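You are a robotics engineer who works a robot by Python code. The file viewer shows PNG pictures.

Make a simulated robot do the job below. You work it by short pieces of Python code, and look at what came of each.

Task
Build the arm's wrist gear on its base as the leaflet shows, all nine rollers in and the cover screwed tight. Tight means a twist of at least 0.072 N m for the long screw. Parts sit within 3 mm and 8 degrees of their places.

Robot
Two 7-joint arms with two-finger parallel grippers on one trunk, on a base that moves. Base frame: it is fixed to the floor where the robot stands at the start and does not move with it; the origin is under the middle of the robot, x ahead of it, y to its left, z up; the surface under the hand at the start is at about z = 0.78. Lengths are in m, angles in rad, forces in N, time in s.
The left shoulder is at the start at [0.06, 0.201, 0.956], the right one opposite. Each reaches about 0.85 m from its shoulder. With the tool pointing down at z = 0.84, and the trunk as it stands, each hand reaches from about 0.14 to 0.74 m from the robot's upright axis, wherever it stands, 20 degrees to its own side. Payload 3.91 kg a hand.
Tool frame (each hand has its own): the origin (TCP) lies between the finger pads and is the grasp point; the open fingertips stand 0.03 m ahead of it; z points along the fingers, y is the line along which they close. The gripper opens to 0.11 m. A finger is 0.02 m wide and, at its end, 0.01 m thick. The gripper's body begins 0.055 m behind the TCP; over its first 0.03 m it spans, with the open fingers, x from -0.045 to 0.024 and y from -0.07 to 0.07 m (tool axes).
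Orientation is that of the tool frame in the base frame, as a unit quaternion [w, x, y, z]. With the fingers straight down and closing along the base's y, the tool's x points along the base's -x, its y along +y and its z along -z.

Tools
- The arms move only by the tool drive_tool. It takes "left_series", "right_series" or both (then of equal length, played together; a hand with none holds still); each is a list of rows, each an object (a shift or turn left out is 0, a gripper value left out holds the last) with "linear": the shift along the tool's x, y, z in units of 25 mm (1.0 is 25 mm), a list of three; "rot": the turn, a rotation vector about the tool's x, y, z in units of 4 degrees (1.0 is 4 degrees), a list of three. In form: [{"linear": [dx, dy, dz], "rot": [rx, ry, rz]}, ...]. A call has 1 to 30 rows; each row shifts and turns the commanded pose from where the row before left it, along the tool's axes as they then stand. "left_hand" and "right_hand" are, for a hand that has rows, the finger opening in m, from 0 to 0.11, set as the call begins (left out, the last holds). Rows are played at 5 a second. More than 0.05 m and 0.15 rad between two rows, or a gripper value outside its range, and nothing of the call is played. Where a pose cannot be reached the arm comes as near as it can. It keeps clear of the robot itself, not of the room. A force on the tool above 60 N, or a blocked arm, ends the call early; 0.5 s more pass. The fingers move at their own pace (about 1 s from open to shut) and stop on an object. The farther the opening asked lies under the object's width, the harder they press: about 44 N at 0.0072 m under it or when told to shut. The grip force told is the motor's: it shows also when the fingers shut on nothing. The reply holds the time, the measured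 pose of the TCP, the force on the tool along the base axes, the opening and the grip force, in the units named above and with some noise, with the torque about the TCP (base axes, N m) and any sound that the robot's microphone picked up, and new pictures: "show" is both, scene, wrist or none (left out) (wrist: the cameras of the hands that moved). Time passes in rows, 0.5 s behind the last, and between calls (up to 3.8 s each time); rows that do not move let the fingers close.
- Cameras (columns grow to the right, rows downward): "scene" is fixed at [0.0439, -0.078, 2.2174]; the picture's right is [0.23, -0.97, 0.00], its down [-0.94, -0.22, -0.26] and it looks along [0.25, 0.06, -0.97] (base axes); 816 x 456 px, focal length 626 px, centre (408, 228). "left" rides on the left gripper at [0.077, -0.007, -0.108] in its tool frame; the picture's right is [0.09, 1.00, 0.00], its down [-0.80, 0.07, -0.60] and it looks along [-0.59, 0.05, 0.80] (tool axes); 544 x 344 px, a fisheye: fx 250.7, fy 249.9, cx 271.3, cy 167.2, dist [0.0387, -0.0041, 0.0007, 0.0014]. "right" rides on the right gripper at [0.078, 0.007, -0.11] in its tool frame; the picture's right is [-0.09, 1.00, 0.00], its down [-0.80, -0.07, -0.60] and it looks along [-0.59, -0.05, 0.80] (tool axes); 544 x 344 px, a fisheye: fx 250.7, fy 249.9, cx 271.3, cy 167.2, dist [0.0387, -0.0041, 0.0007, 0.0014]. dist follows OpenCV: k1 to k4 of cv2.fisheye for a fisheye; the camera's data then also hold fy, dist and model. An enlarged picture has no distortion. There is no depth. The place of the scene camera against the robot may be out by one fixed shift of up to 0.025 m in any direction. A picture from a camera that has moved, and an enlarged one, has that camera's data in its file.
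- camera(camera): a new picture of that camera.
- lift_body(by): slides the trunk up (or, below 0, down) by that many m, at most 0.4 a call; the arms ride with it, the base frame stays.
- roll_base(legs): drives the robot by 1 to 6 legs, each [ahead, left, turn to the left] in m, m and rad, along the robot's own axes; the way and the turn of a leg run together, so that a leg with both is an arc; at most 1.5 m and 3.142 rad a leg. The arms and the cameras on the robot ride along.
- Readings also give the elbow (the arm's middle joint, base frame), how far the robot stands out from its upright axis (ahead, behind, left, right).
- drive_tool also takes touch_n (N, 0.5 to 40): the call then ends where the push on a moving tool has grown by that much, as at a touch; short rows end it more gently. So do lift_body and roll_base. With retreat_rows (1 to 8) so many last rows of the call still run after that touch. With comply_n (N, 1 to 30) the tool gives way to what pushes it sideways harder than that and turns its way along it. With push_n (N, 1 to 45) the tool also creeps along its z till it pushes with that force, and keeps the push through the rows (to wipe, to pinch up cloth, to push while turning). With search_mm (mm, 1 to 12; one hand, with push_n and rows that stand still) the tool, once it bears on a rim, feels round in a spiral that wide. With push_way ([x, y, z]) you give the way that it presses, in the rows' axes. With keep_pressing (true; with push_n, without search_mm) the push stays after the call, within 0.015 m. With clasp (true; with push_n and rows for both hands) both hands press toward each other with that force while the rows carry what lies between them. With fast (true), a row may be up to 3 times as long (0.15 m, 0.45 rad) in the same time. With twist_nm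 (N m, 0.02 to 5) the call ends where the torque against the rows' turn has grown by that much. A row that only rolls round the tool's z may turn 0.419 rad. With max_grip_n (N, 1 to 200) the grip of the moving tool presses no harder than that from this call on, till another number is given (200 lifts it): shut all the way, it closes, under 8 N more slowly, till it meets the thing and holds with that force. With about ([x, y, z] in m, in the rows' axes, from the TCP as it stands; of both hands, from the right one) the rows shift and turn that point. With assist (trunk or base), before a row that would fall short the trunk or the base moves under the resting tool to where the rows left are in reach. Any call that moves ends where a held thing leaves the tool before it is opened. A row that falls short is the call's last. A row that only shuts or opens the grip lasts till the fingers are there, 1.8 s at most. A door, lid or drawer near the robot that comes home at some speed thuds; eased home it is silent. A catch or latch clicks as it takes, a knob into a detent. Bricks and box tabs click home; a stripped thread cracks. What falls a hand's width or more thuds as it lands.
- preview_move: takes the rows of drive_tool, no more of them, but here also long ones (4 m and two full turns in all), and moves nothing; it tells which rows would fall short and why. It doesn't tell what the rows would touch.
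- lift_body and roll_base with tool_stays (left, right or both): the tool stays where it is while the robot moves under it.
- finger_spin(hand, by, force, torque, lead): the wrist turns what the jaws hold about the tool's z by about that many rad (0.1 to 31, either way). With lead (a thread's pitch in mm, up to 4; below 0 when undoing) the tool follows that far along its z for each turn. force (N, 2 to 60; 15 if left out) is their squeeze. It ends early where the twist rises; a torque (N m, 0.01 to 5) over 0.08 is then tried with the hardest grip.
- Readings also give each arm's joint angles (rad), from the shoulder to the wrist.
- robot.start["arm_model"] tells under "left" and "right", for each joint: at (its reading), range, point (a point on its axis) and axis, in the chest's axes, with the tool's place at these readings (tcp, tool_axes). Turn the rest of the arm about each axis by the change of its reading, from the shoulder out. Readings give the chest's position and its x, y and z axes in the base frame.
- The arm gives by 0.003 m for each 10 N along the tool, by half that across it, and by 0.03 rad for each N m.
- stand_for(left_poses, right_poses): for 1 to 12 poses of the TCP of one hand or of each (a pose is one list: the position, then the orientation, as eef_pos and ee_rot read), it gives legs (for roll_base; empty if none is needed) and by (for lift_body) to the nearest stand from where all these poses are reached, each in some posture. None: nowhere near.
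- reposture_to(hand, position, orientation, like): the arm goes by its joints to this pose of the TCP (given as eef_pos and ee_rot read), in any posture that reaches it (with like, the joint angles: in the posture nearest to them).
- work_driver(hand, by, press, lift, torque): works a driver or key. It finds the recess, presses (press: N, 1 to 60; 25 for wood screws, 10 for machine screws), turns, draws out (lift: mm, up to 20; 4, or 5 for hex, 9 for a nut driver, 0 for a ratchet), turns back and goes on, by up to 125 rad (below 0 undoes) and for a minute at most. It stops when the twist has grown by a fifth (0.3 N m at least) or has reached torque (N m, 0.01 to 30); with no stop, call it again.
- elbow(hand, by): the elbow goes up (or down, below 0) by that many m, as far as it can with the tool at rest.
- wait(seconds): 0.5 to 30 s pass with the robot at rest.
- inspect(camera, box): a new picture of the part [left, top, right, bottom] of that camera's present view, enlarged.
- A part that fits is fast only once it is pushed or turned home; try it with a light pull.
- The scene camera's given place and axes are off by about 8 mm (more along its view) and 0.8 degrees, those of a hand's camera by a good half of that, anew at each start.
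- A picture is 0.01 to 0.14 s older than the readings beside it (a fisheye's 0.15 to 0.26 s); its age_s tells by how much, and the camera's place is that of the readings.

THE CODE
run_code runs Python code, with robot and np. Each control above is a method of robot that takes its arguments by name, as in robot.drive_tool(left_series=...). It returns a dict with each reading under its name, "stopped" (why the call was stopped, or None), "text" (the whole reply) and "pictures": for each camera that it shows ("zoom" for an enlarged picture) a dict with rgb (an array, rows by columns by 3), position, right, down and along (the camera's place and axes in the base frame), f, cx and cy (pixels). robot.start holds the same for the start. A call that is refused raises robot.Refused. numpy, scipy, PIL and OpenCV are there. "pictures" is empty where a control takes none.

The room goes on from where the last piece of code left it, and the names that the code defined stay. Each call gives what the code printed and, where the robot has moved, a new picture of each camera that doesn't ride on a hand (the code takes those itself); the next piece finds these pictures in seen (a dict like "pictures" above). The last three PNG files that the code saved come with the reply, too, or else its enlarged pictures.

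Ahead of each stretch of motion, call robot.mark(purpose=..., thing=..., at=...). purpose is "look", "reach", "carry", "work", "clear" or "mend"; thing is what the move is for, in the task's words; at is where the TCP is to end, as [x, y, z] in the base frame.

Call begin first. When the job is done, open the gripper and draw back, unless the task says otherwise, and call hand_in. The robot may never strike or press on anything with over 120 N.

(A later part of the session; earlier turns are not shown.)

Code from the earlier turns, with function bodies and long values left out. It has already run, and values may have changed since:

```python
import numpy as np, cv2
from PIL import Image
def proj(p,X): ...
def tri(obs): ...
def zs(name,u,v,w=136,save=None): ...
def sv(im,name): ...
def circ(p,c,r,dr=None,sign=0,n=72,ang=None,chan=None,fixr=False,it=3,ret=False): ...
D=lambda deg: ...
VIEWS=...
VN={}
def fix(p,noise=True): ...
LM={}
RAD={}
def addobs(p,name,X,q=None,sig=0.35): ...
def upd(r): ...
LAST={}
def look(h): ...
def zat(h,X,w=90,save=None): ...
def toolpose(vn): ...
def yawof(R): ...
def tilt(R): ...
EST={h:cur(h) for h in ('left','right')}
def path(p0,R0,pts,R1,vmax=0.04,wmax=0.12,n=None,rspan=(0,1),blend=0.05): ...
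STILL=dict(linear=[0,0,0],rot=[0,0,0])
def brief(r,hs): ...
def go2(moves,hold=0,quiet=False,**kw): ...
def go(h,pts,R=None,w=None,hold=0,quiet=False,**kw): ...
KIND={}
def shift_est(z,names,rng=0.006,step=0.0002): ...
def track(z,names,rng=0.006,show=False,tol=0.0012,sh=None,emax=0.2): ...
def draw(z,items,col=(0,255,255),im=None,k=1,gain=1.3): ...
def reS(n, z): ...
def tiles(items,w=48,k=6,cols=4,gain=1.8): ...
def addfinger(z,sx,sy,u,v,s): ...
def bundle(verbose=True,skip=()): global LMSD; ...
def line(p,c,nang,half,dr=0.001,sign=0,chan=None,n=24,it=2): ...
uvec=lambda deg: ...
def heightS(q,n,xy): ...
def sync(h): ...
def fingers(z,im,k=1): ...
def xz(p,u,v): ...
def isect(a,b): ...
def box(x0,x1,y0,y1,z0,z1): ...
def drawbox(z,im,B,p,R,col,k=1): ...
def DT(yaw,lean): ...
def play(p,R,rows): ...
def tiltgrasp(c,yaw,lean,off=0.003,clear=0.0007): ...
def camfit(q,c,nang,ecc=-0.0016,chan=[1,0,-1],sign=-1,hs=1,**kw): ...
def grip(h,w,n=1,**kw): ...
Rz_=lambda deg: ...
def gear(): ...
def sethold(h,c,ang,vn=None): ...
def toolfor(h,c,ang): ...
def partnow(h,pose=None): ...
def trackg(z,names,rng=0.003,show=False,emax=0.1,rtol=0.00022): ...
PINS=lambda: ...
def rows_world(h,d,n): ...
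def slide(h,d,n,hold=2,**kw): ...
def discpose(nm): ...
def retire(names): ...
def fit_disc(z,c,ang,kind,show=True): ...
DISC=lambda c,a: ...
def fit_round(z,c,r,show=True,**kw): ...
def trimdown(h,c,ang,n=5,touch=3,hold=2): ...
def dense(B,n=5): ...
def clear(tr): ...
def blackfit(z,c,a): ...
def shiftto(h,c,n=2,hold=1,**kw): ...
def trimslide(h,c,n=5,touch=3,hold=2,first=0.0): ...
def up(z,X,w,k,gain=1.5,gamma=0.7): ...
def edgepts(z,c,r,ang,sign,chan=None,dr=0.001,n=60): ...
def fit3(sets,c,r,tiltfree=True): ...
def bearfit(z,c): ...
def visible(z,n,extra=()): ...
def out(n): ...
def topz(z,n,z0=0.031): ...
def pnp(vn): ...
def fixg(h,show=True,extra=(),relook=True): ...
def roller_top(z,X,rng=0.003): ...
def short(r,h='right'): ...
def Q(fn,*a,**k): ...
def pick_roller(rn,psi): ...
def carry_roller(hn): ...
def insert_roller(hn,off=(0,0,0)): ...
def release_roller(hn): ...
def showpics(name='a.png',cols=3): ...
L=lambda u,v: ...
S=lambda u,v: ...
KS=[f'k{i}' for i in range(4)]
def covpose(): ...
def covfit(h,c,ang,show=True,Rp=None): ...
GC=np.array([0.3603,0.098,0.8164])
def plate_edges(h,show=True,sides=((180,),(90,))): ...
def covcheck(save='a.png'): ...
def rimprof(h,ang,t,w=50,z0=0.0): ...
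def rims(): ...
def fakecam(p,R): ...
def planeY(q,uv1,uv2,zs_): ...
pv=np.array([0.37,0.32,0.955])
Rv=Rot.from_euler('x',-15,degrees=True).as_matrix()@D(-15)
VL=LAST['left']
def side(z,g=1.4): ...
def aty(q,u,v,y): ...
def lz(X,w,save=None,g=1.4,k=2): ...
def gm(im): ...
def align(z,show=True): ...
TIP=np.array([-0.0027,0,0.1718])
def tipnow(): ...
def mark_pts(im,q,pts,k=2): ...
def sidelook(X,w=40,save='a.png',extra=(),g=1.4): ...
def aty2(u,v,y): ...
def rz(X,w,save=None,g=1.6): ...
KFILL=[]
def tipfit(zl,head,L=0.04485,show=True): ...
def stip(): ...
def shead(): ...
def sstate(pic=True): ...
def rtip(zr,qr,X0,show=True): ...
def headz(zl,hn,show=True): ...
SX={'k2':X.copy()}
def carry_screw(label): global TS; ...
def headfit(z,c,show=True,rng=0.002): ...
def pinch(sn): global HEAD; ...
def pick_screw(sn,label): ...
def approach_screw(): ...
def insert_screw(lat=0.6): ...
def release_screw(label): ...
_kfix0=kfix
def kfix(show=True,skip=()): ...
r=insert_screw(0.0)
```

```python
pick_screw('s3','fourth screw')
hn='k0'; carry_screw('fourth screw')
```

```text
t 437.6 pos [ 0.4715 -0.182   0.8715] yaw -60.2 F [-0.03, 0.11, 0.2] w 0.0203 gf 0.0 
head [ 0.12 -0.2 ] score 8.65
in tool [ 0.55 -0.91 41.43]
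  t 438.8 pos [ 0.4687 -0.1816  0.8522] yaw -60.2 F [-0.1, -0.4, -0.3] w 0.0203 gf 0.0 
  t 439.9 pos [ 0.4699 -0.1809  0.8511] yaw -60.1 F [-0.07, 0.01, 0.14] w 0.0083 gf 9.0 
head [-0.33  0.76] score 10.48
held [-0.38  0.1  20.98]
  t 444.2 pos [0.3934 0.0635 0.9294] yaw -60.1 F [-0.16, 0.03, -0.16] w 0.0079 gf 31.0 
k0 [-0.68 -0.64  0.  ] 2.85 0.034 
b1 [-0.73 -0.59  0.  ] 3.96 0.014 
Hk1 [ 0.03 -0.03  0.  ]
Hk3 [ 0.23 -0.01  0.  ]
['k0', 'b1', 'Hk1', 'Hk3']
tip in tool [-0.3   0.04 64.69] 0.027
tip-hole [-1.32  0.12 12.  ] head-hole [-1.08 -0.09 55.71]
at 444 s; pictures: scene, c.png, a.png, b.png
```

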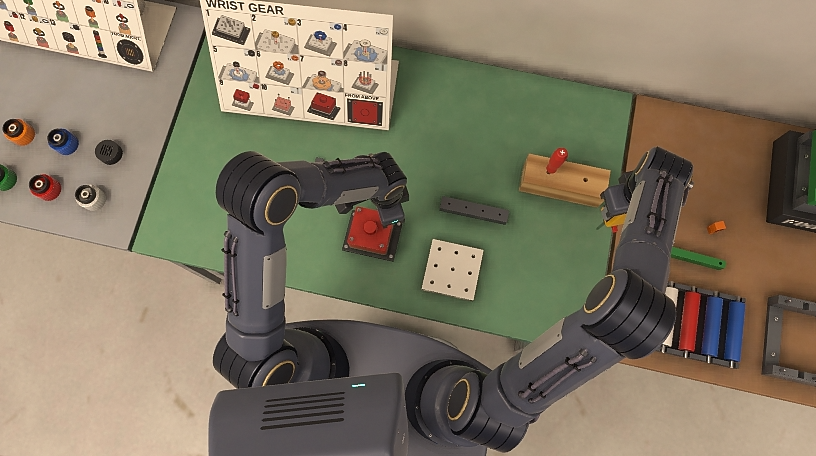

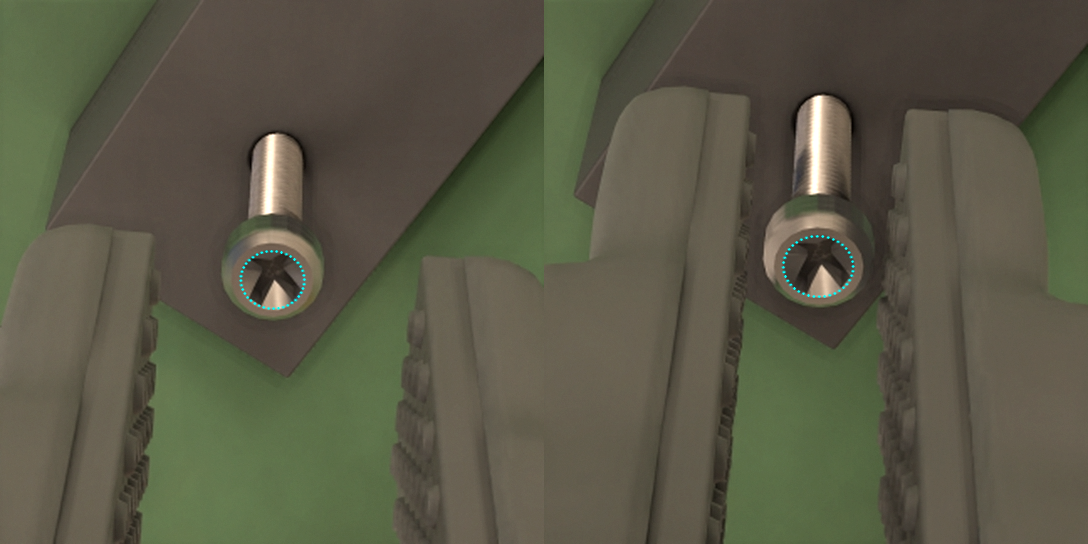

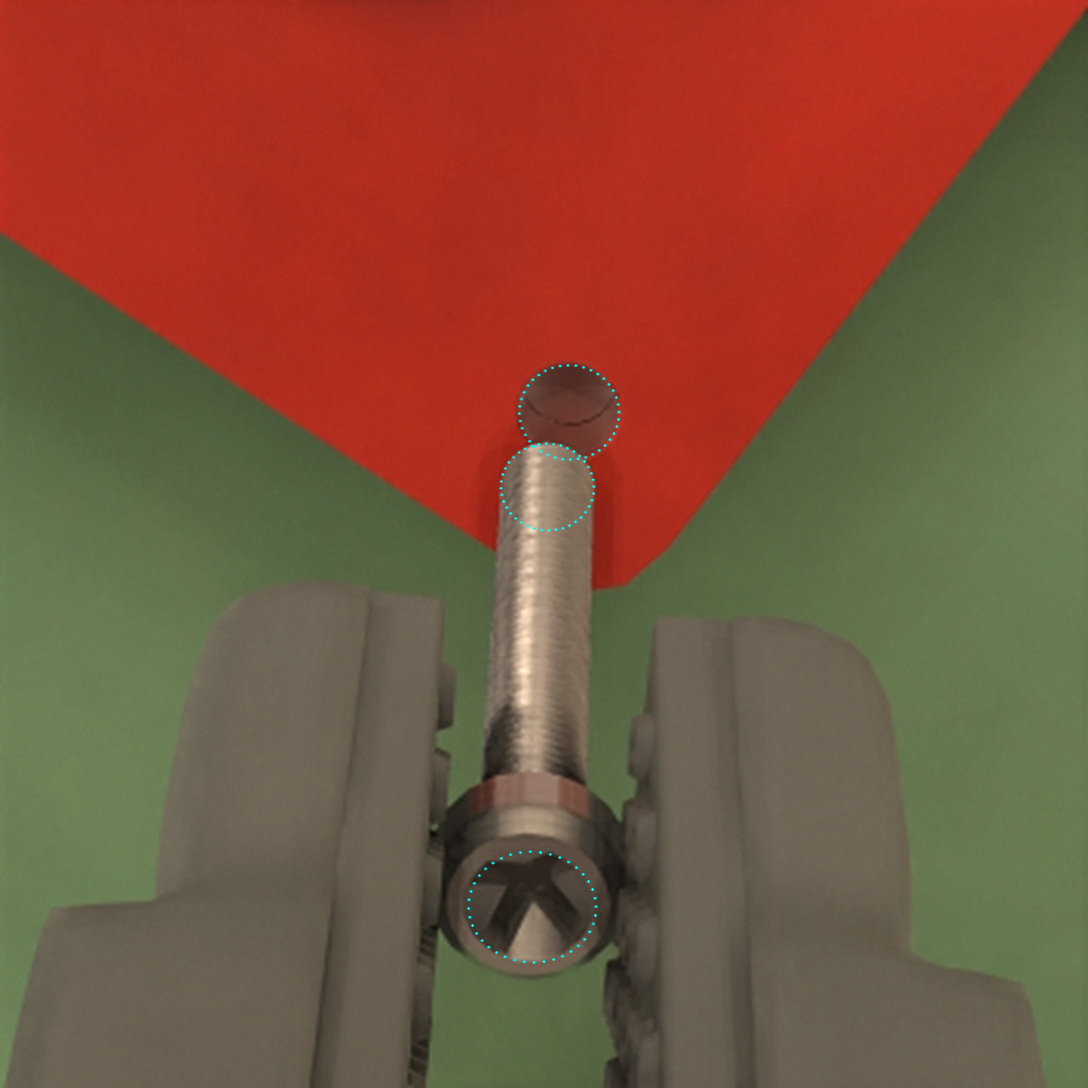

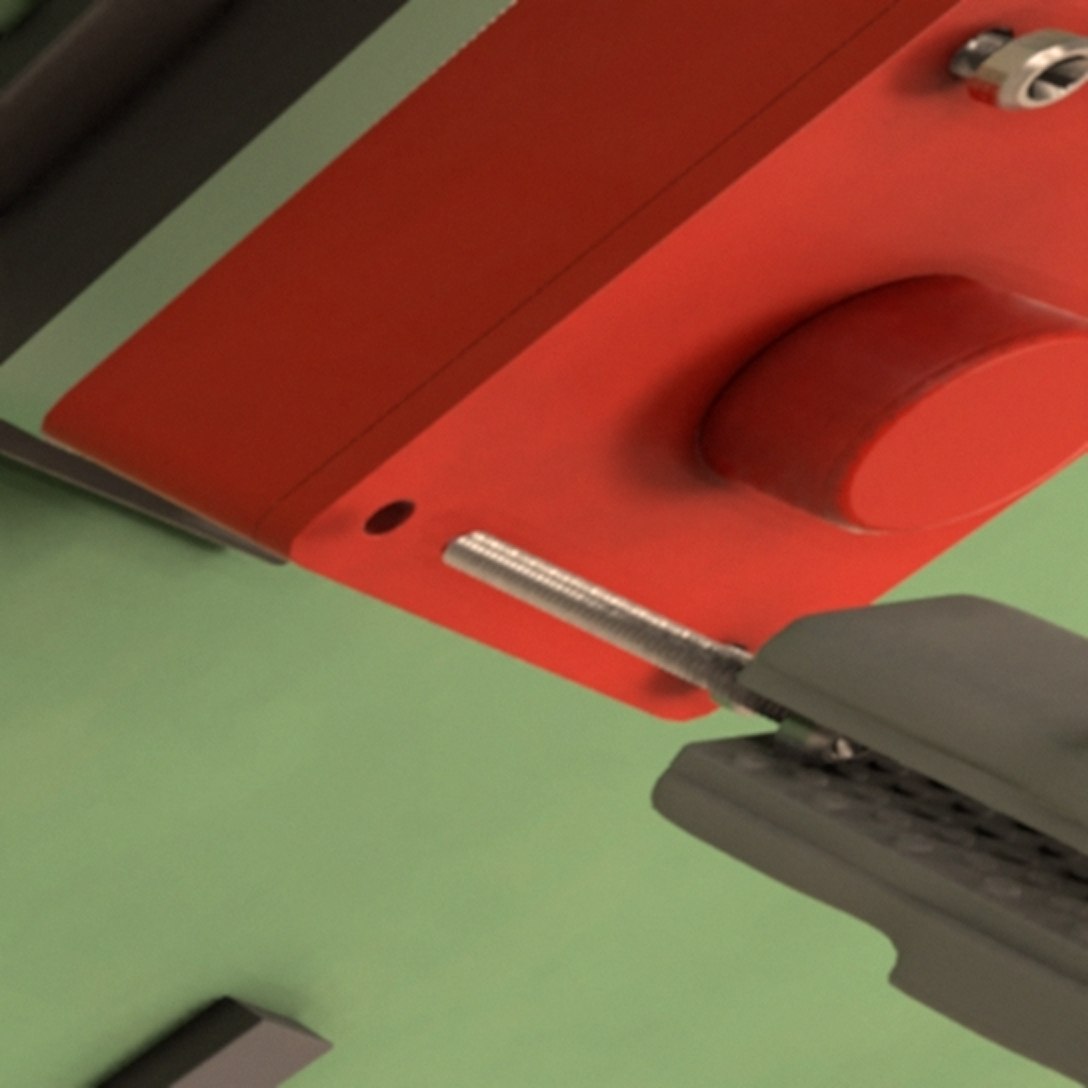

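```python
approach_screw()
```

```text
t 445.3 pos [0.394  0.0633 0.9213] yaw -60.1 F [0.24, -0.05, -0.43] w 0.0079 gf 31.0 
['b1', 'Hk1', 'Hk3'] tip-hole [-0.48 -0.1   3.  ] head-hole [-0.24 -0.31 46.71]
at 445 s; pictures: scene, a.png, b.png
```

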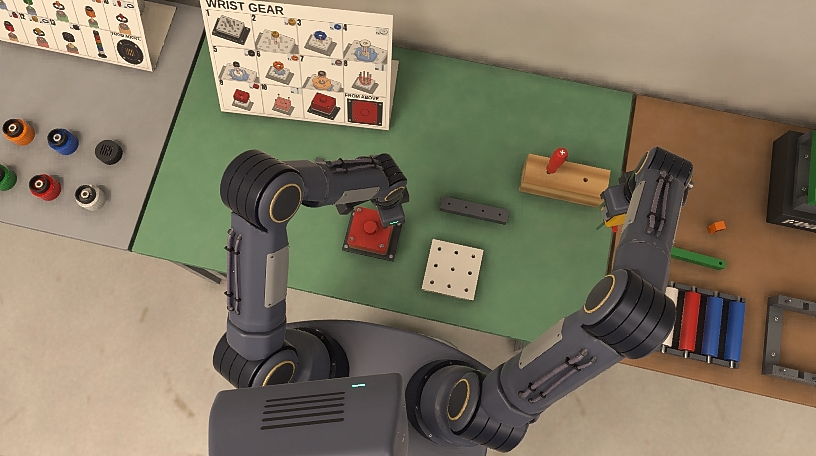

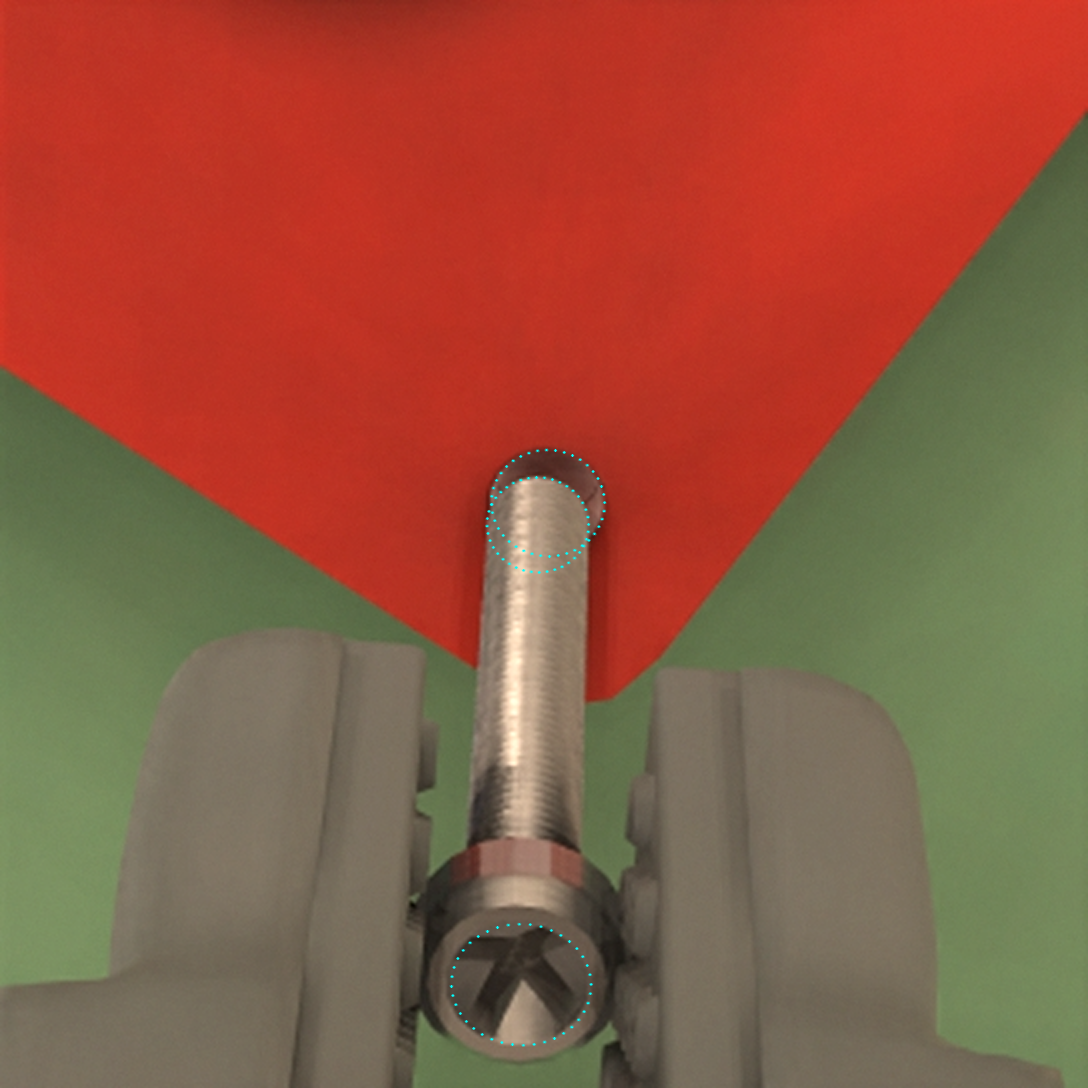

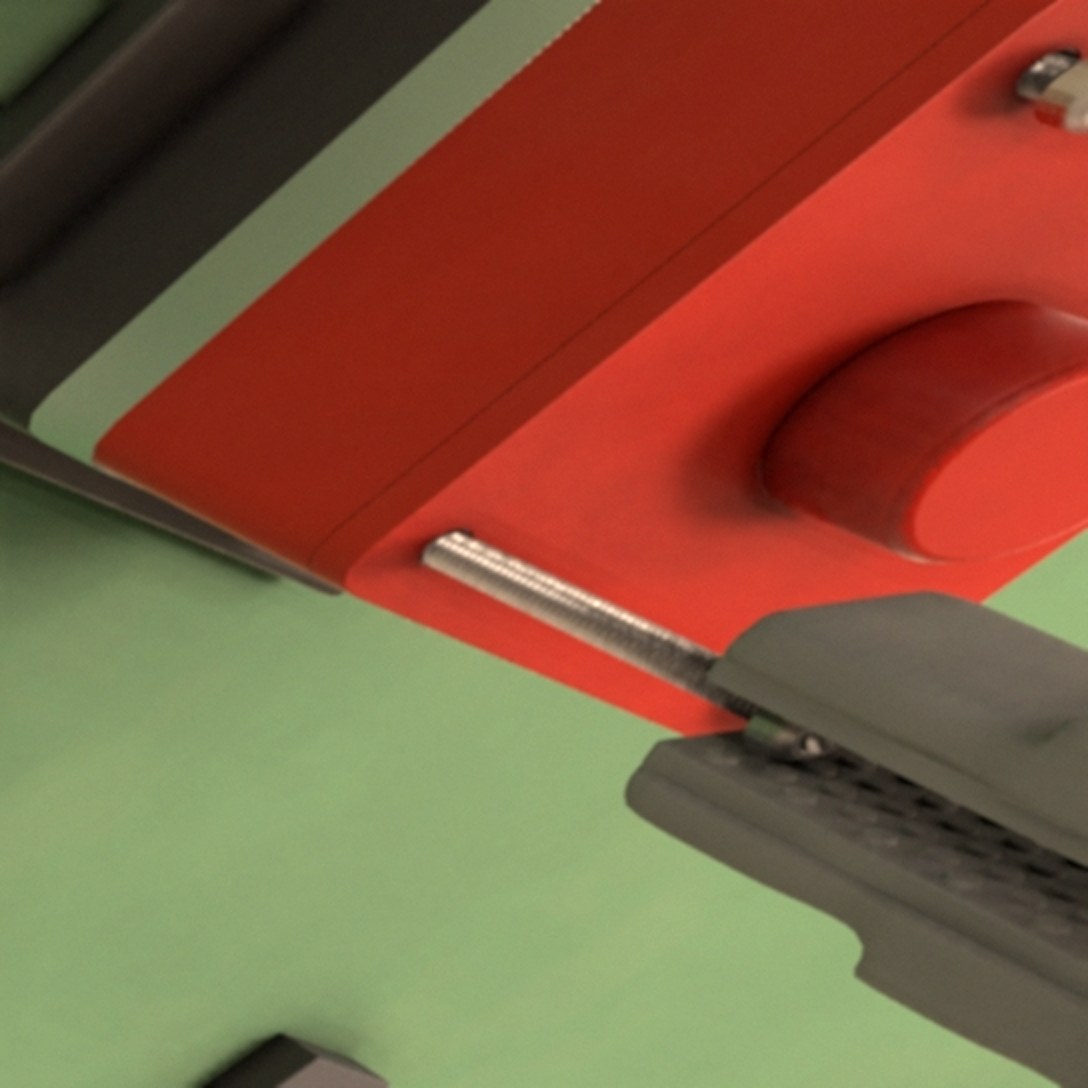

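```python
sync('left'); d1=np.array([0.0002,0.0006,-0.0003]); dh=LM[hn]+[0.0002,0.0002,0.0128]-shead(); rest=dh-d1-[0,0,-0.006]; rest[:2]*=0.5; print(rest*1e3)
rows=rows_world('left',d1,1)+rows_world('left',[0,0,-0.006],3)+rows_world('left',rest,8)+[STILL]
r=upd(robot.drive_tool(left_series=rows,touch_n=2.5)); brief(r,['left']); sstate()
if not r['stopped']: release_screw('fourth screw')
```

```text
[  0.1179  -0.0443 -27.6075]
left pos [0.3956 0.0654 0.8958] yaw -60.10 tilt [-0.3   0.17] F [0.4, -0.1, -0.2] T [0.01, 0.02, 0.02] w 0.0079 gf 30.9
t 448.0 stopped stopped in row 11 (left hand): the force on the tool changed by as much as was asked; the commanded pose now lies on the row's line, as far along as the tool got trunk [-0.571, 0.019] {"left joints allow a turn about the tool's z of": [3.142, -4.538], 'stopped in row 11 (left hand)': "the force on the tool changed by as much as was asked; the commanded pose now lies on the row's line, as far along as the tool got"}
['Hk1', 'Hk3'] tip-hole [  1.46   0.42 -20.93] head-hole [ 1.73  0.25 22.77]
at 448 s; pictures: scene, a.png, b.png
```

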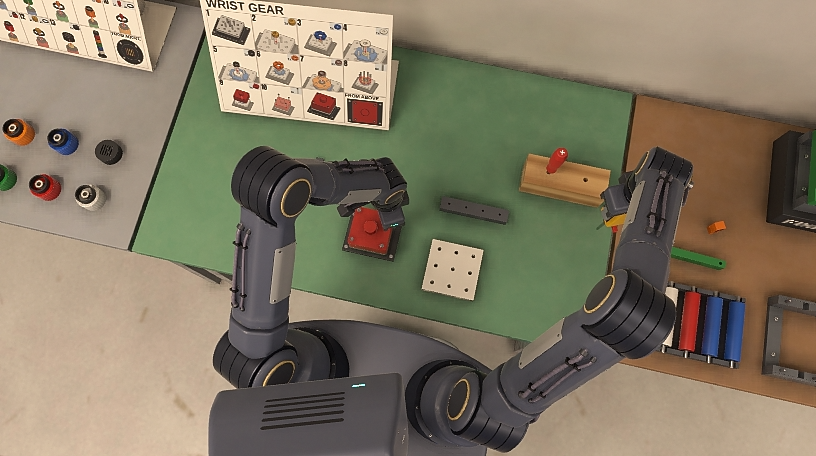

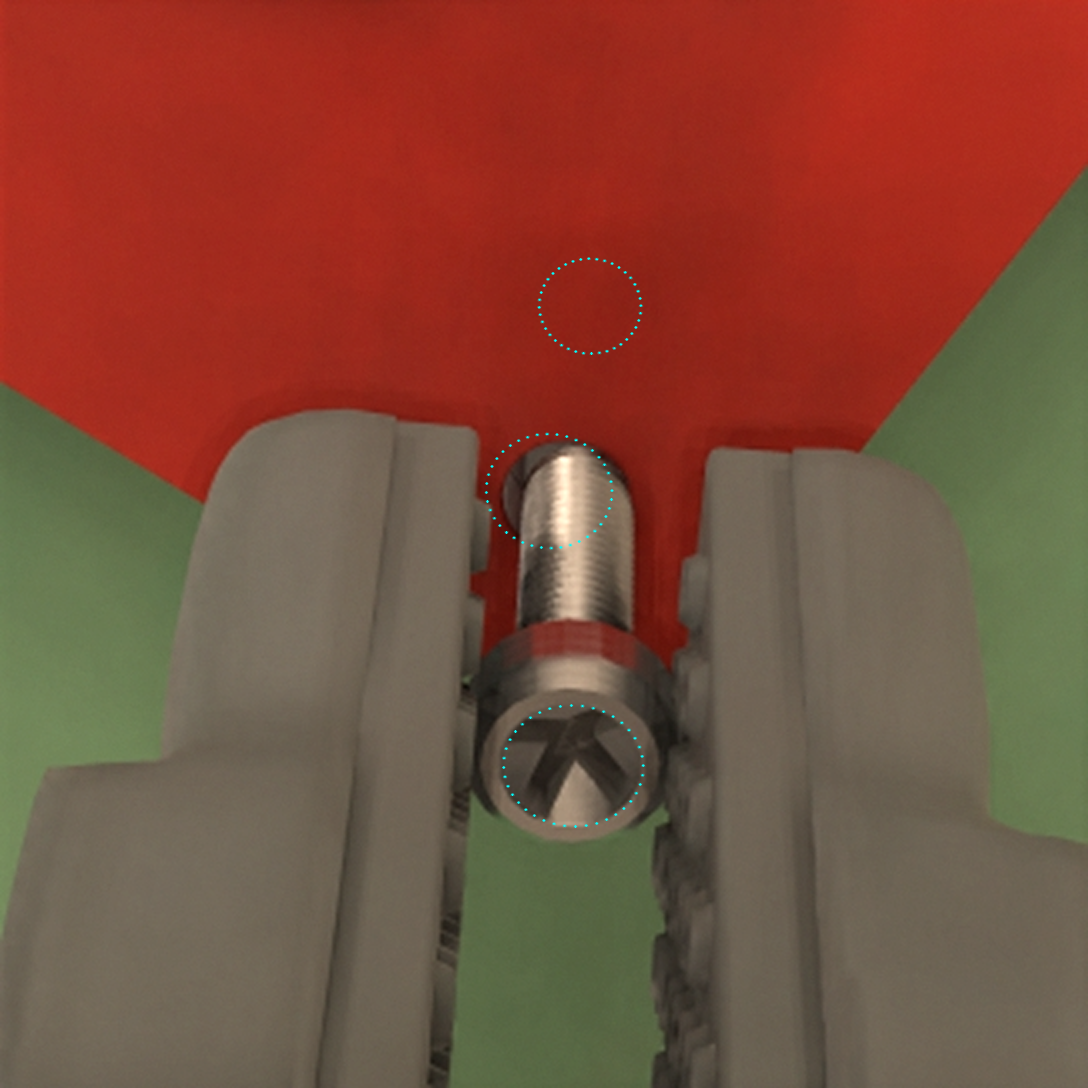

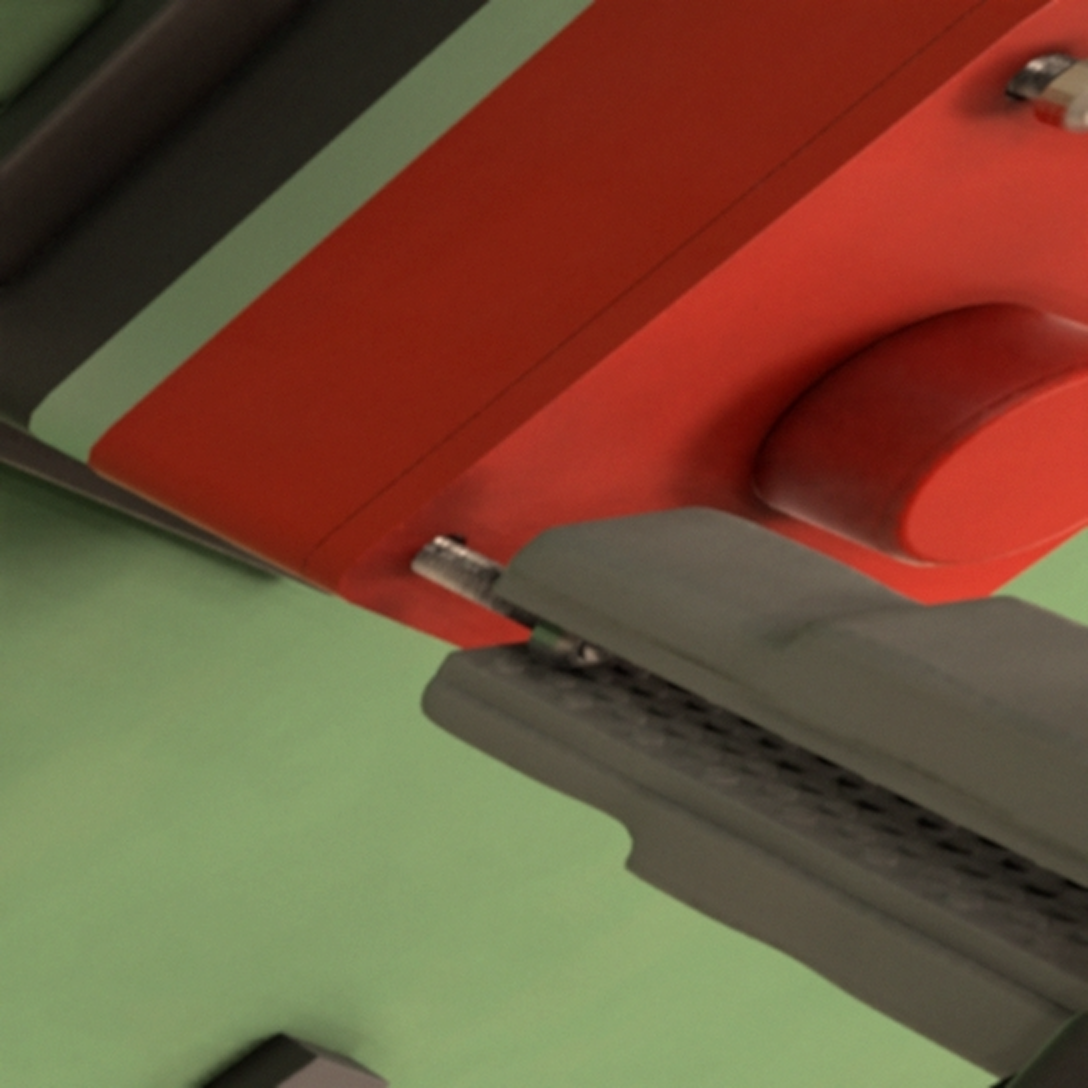

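```python
sync('left'); d=LM['c0']*[1,1,0]+[0,0,LM[hn][2]+0.0130]-shead(); print(d*1e3); d[:2]*=0.8
rows=rows_world('left',[d[0],d[1],-0.001],1)+rows_world('left',[0,0,d[2]+0.001],4)+[STILL]
r=upd(robot.drive_tool(left_series=rows,touch_n=3)); brief(r,['left']); sstate()
```

```text
[-1.0364 -0.3396 -9.7745]
left pos [0.3953 0.0631 0.887 ] yaw -60.10 tilt [-0.14  0.21] F [0.5, -0.6, 0.2] T [0.0, -0.03, -0.01] w 0.0079 gf 30.9
t 449.4 stopped None trunk [-0.571, 0.019] {"left joints allow a turn about the tool's z of": [3.142, -4.538]}
['Hk1', 'Hk3'] tip-hole [  0.1    0.17 -29.9 ] head-hole [ 0.31 -0.09 13.81]
at 449 s; pictures: scene, a.png, b.png
```

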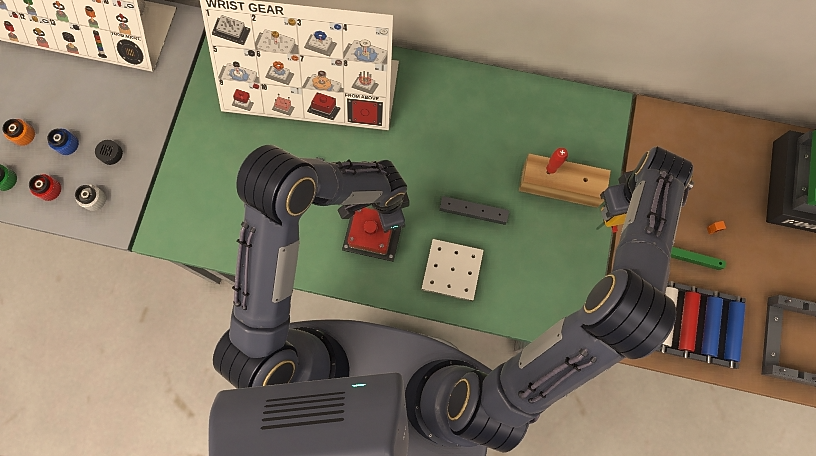

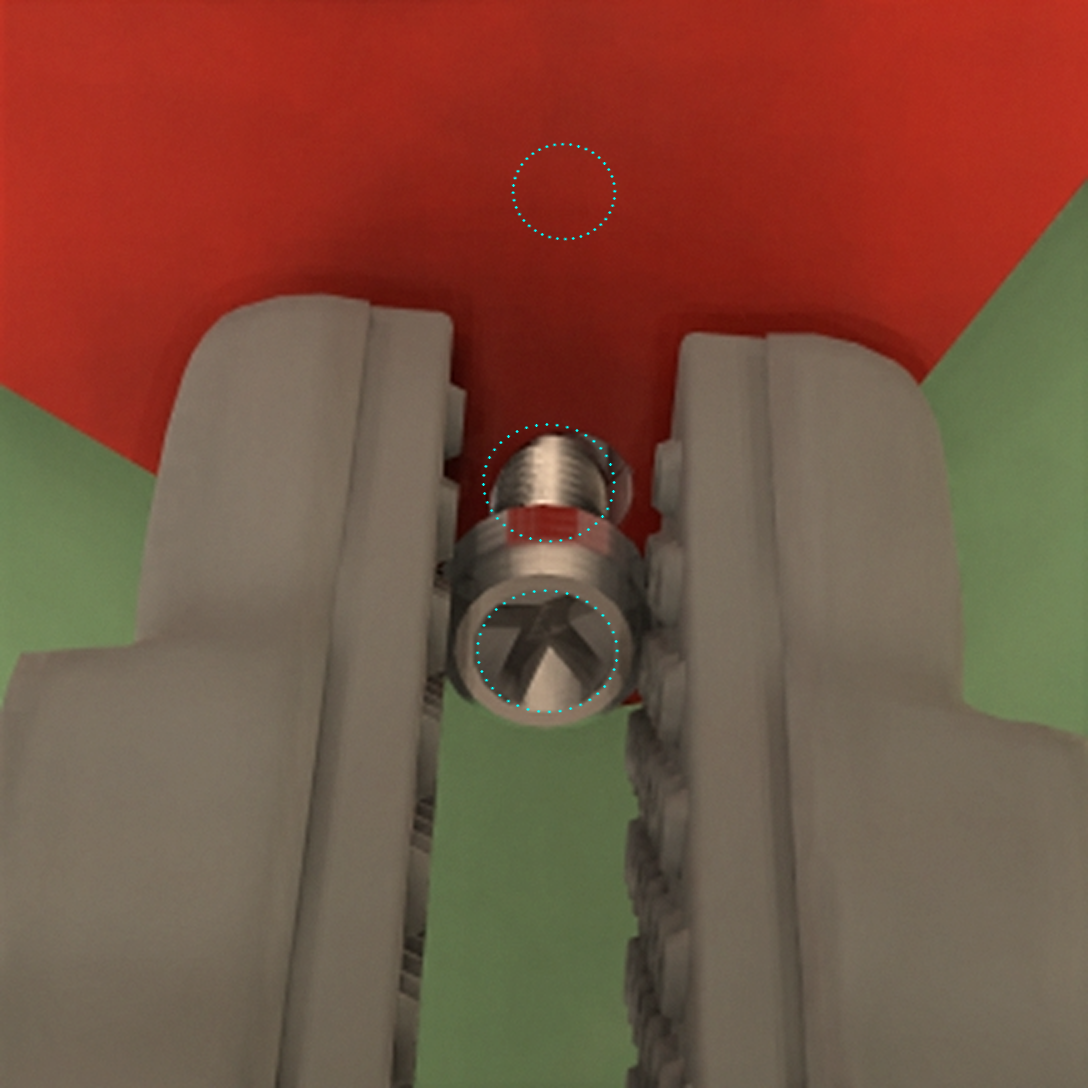

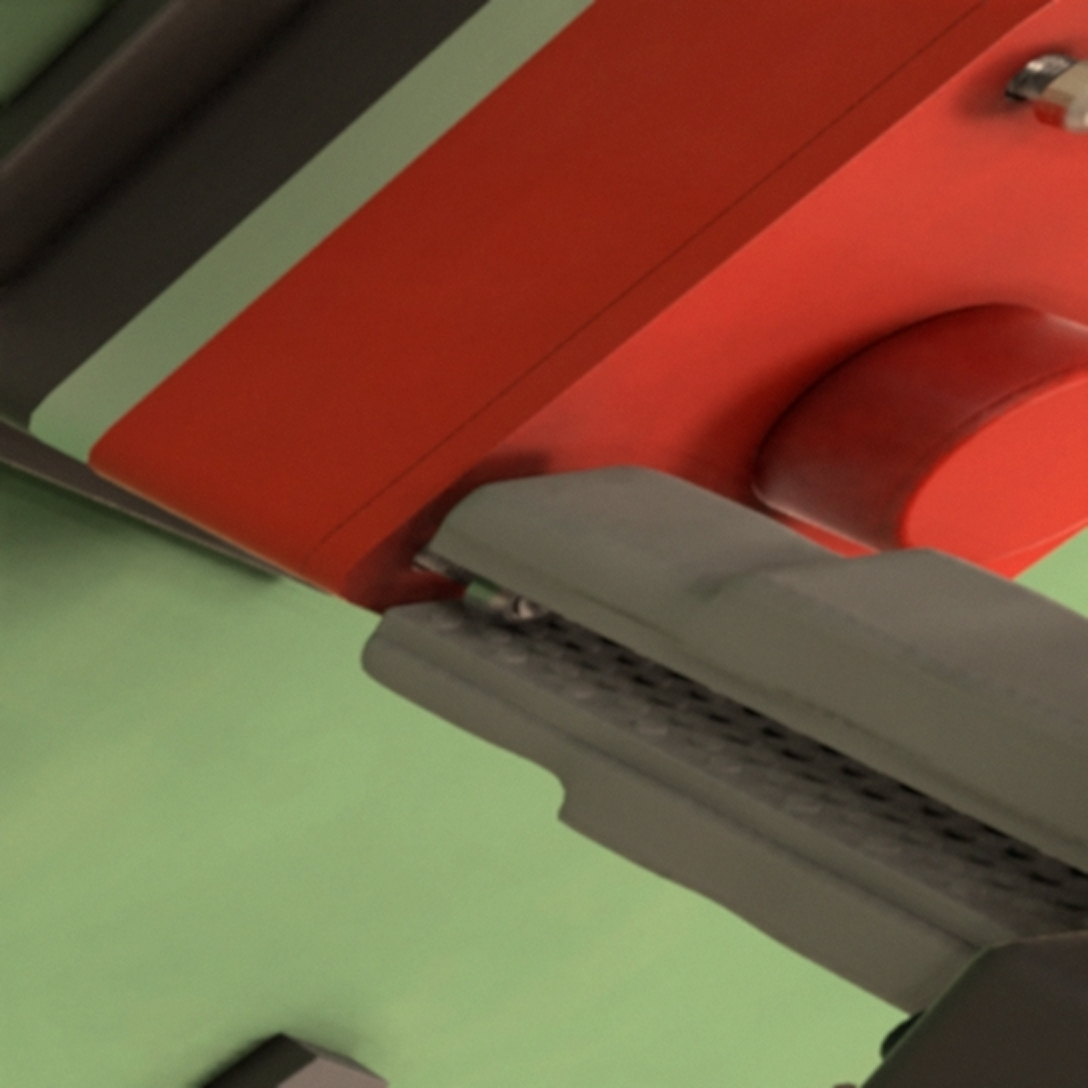

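```python
release_screw('fourth screw')
im_a=np.array(Image.open('a.png'))
robot.mark(purpose='clear',thing='screws',at=[float(x) for x in pv])
sync('left'); p0=EST['left'][0]
r=Q(go,'left',[[p0[0],p0[1],0.96],pv],Rv,hold=2,vmax=0.04,rspan=(0.25,1),blend=0.04)
F=look('left'); VL2=LAST['left']
zl=zat('left',GC+[0,0,0.04],80); sv(cv2.resize(np.clip(zl['rgb']*1.4,0,255).astype(np.uint8),None,fx=2,fy=2,interpolation=cv2.INTER_CUBIC),'a.png')
zr=rz(GC+[0,0,0.035],45,'b.png')
z2=zs('S_b',372,226,70,save='c.png'); z2['view']='S'
```

```text
t 450.4 pos [0.3951 0.0631 0.8872] yaw -60.1 F [0.23, 0.19, -0.07] w 0.0197 gf 0.1 
['Hk1', 'Hk3']
head [-0.02  0.27] score 9.81
  t 454.3 pos [0.3705 0.3211 0.9534] yaw -14.6 F [0.13, 0.04, -0.16] w 0.0197 gf 0.1
at 454 s; pictures: scene, a.png, b.png, c.png
```

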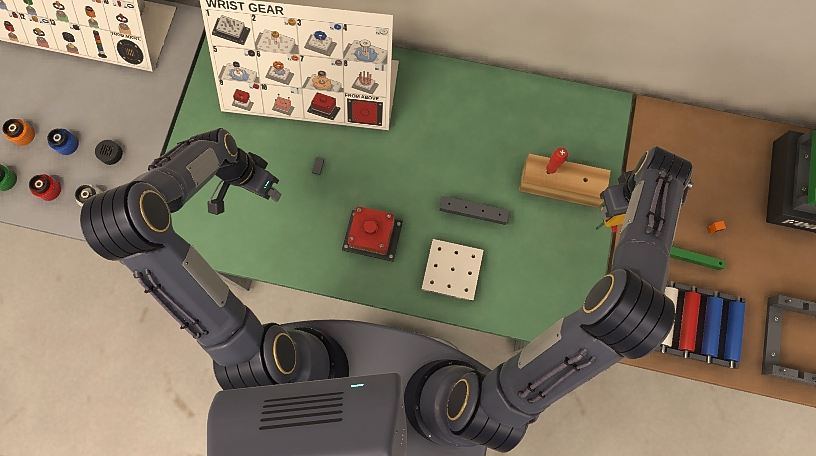

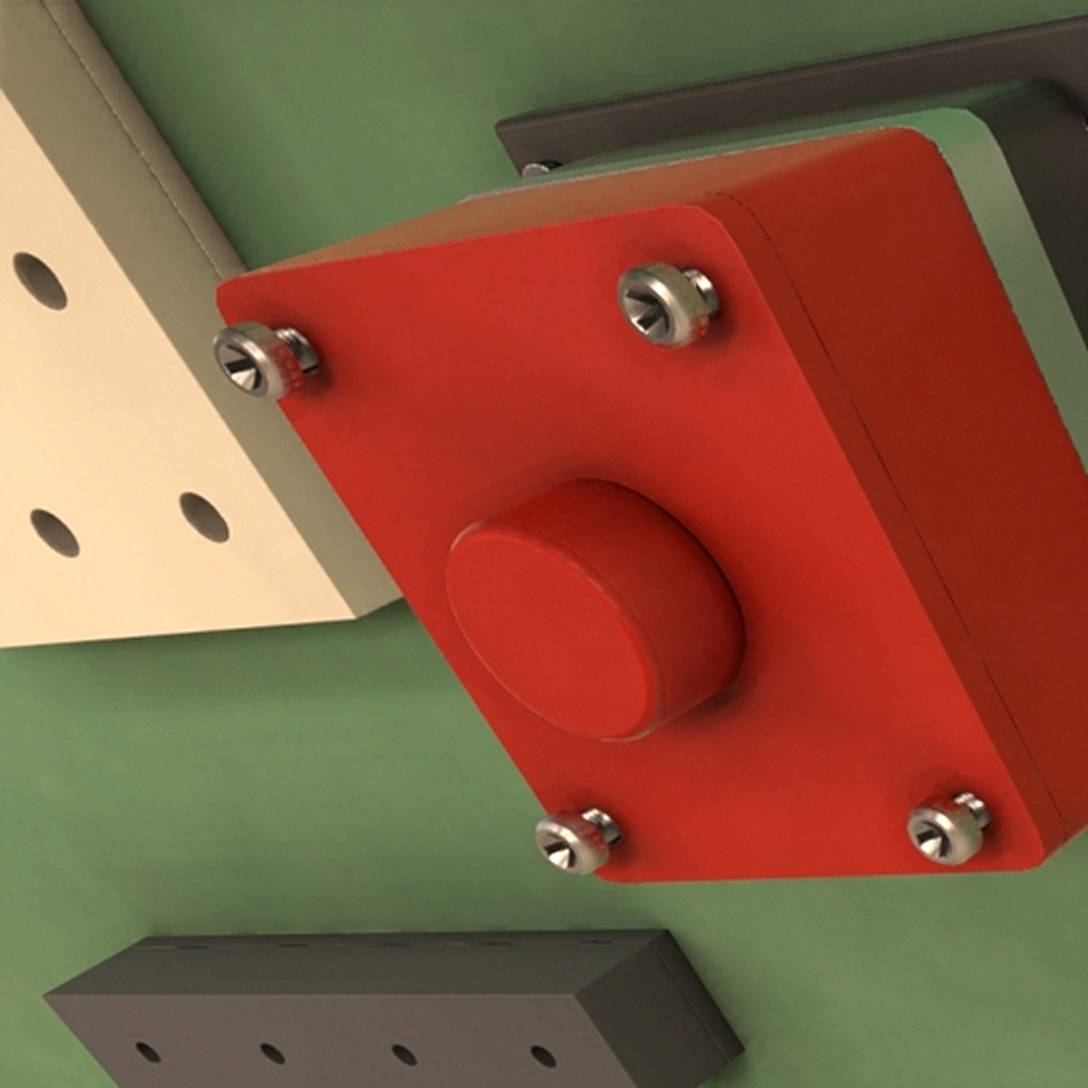

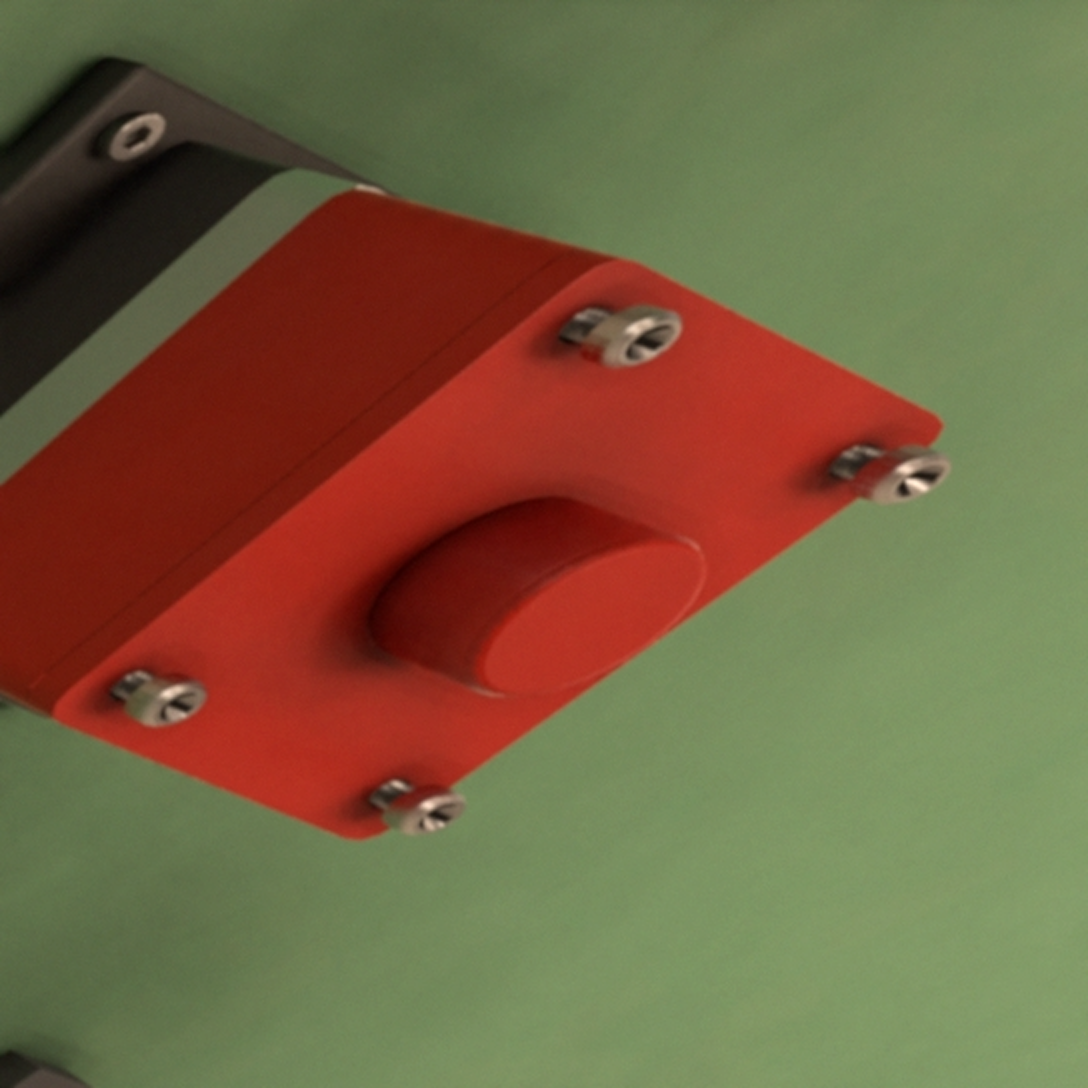

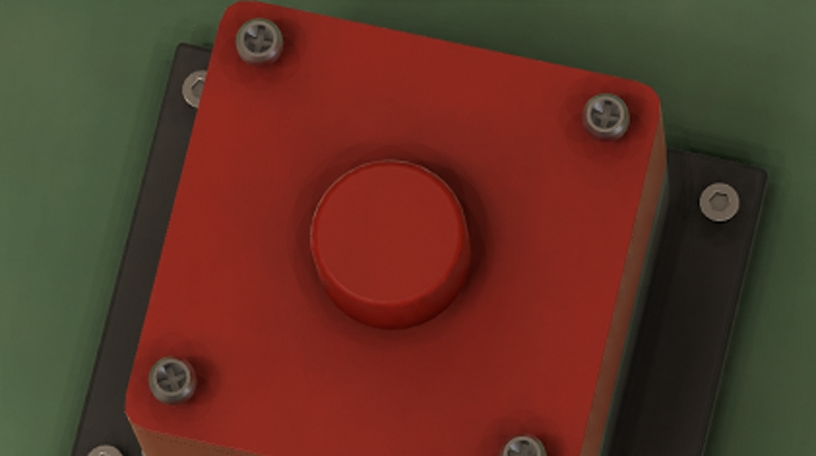

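```python
VLold=VL; VL=VL2; LAST['left']=VL
for n in ['b1','b2']:
    zz_=zat('left',LM[n],50); q=fix(zz_); c,r_,e=circ(q,LM[n],RAD[n],dr=0.002,**KIND[n]); c,r_,e=circ(q,c,RAD[n],dr=0.0008,**KIND[n]); addobs(zz_,n,c,q,sig=0.4); print(n,((c-LM[n])*1e3).round(2),round(r_*1e3,2),round(e,3))
HZ={}
for n in KS:
    X0=np.r_[LM['c'+n[1]][:2],0.862]; zz_=zat('left',X0,42); HZ[n]=zz_; c,_,_=headfit(zz_,X0); LM['H'+n]=X0; addobs(zz_,'H'+n,c,fix(zz_),sig=1.2)
pnp(VL); print(VN[VL]*1e3)
z2=zs('S_b',372,228,90); z2['view']='S'; qs=fix(z2); HX={}
for n in KS:
    X0=LM['H'+n]; ql=fix(HZ[n]); cl,_,_=headfit(HZ[n],X0,show=False); cs,_,_=headfit(z2,X0,show=False,rng=0.0012)
    X,e=tri([(ql,*proj(ql,cl)[0]),(qs,*proj(qs,cs+[0.0002,0.00015,0])[0])]); HX[n]=X; print(n,((X-LM['c'+n[1]]-[0,0,0.0371])*1e3).round(2),np.round(np.array(e)*1e3,2))
zl=zat('left',GC+[0,0,0.03],110)
REFS_L2=[(z_['rgb'].copy(),fix(z_)) for z_ in VIEWS[VL]['zs']]; REFS=REFS_L2
sv(np.vstack([np.hstack([draw(HZ[n],[(HX[n],0.0028)]) for n in KS[:2]]),np.hstack([draw(HZ[n],[(HX[n],0.0028)]) for n in KS[2:]])]),'a.png')
```

```text
b1 [-0.31  0.24  0.  ] 3.99 0.041
b2 [0.12 0.31 0.  ] 3.96 0.036
head [-1.78  1.47] score 8.16
head [-0.85  1.46] score 8.71
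head [-0.06  1.57] score 9.39
head [-0.36  2.1 ] score 9.27
[-0.1121  0.6109  1.0548 -0.3175  0.5649  0.535 ]
k0 [-0.07  0.15  8.05] [0.14 0.14]
k1 [-0.02  0.11  7.99] [0.09 0.09]
k2 [0.14 0.17 7.98] [0.01 0.01]
k3 [-0.01  0.16  8.14] [0.14 0.14]
at 454 s; pictures: a.png
```

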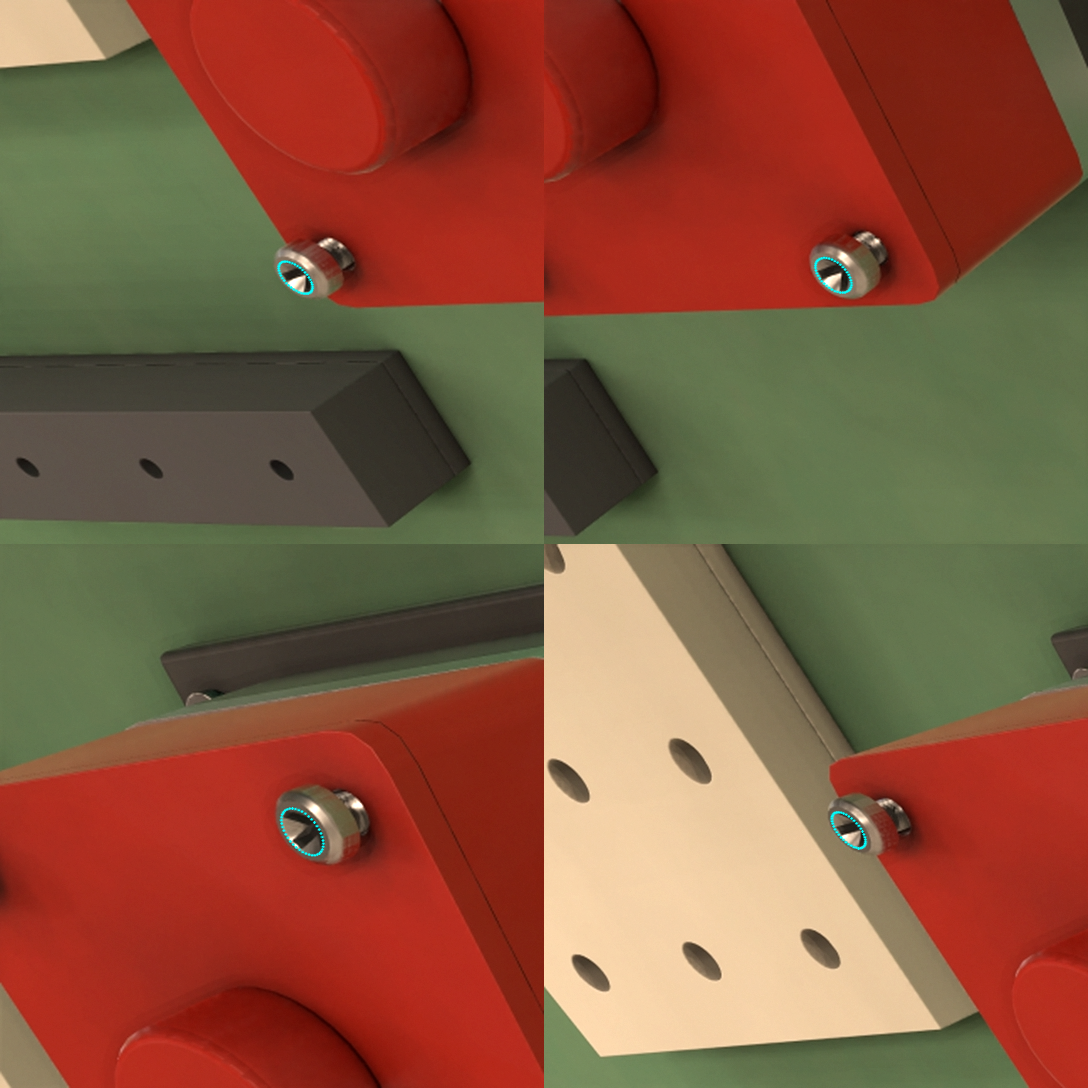

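```python
hn='k0'; look('right'); sync('right'); p0=EST['right'][0]
pt=HX[hn]+[0,0,0.013]-D(0)@TIP
robot.mark(purpose='reach',thing='screw (driver on its head)',at=[float(x) for x in pt-[0,0,0.008]])
r=Q(go,'right',[pt+[0.003,-0.02,0.022],pt],D(0),hold=2,vmax=0.035,rspan=(0,0.8),blend=0.03)
def rfix(show=True):
    """new right view, fixed on the screw heads and bolts that can be seen"""
    F=look('right'); p,R=toolpose(LAST['right']); o=fix(F)['position']; got=[]
    for n in KS+['b0','b1','b2','b3']:
        X=HX[n] if n in HX else LM[n]
        u,v=proj(fix(F),X)[0]
        if not(20<u<524 and 12<v<330 and np.hypot(u-271,v-167)<260): continue
        S=X+(o-X)*np.linspace(0.002,0.95,400)[:,None]; T=(S-p)@R
        if n[0]=='b' and ((np.abs(S[:,:2]-GC[:2]).max(1)<0.049)&(S[:,2]<0.8535)).any(): continue
        if ((np.abs(T[:,0])<0.024)&(np.abs(T[:,1])<0.046)&(T[:,2]<0.035)).any() or ((np.abs(T[:,0])<0.024)&(np.abs(T[:,1])<0.025)&(T[:,2]<0.066)).any() or ((np.abs(T[:,0])<0.0315)&(np.abs(T[:,1])<0.0065)&(T[:,2]<0.08)&(T[:,2]>0.065)).any(): continue
        z=zat('right',X,42); q=fix(z)
        if n[0]=='b':
            c,r_,e=circ(q,X,RAD[n],dr=0.0018,**KIND[n]); c,r_,e=circ(q,c,RAD[n],dr=0.0007,**KIND[n])
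            if abs(r_-RAD[n])>0.0002 or e>0.1: continue
            addobs(z,n,c,q,sig=0.5)
        else:
            c,_,_=headfit(z,X,show=False); LM['H'+n]=X; addobs(z,'H'+n,c,q,sig=0.7)
        got.append(n)
        if show: print(n,((c-X)*1e3).round(2))
    pnp(LAST['right']); return got
print(rfix()); p,R=toolpose(LAST['right']); print(p,yawof(R),tilt(R),'tip-head',((tipnow()-HX[hn])*1e3).round(2))
zl,ql=sidelook(HX[hn]+[0,0,0.012],42,extra=[HX[hn]])
zr=zat('right',HX[hn],90,save='b.png')
```

```text
t 459.8 pos [0.3929 0.0629 1.0464] yaw -0.0 F [0.11, 0.02, -3.14] w 0.0417 gf 43.3 
k1 [-0.57 -1.42  0.  ]
k2 [-0.69 -1.57  0.  ]
k3 [-0.47 -1.52  0.  ]
b0 [-0.37 -1.29  0.  ]
b3 [-0.41 -1.39  0.  ]
['k1', 'k2', 'k3', 'b0', 'b3']
[0.3929 0.0642 1.0468] -0.024019697859658077 [-0.0547 -0.0532] tip-head [ 0.67  0.35 13.49]
align 119 [-0.76 -0.17] mad [1.25 0.18]
at 460 s; pictures: scene, a.png, b.png
```

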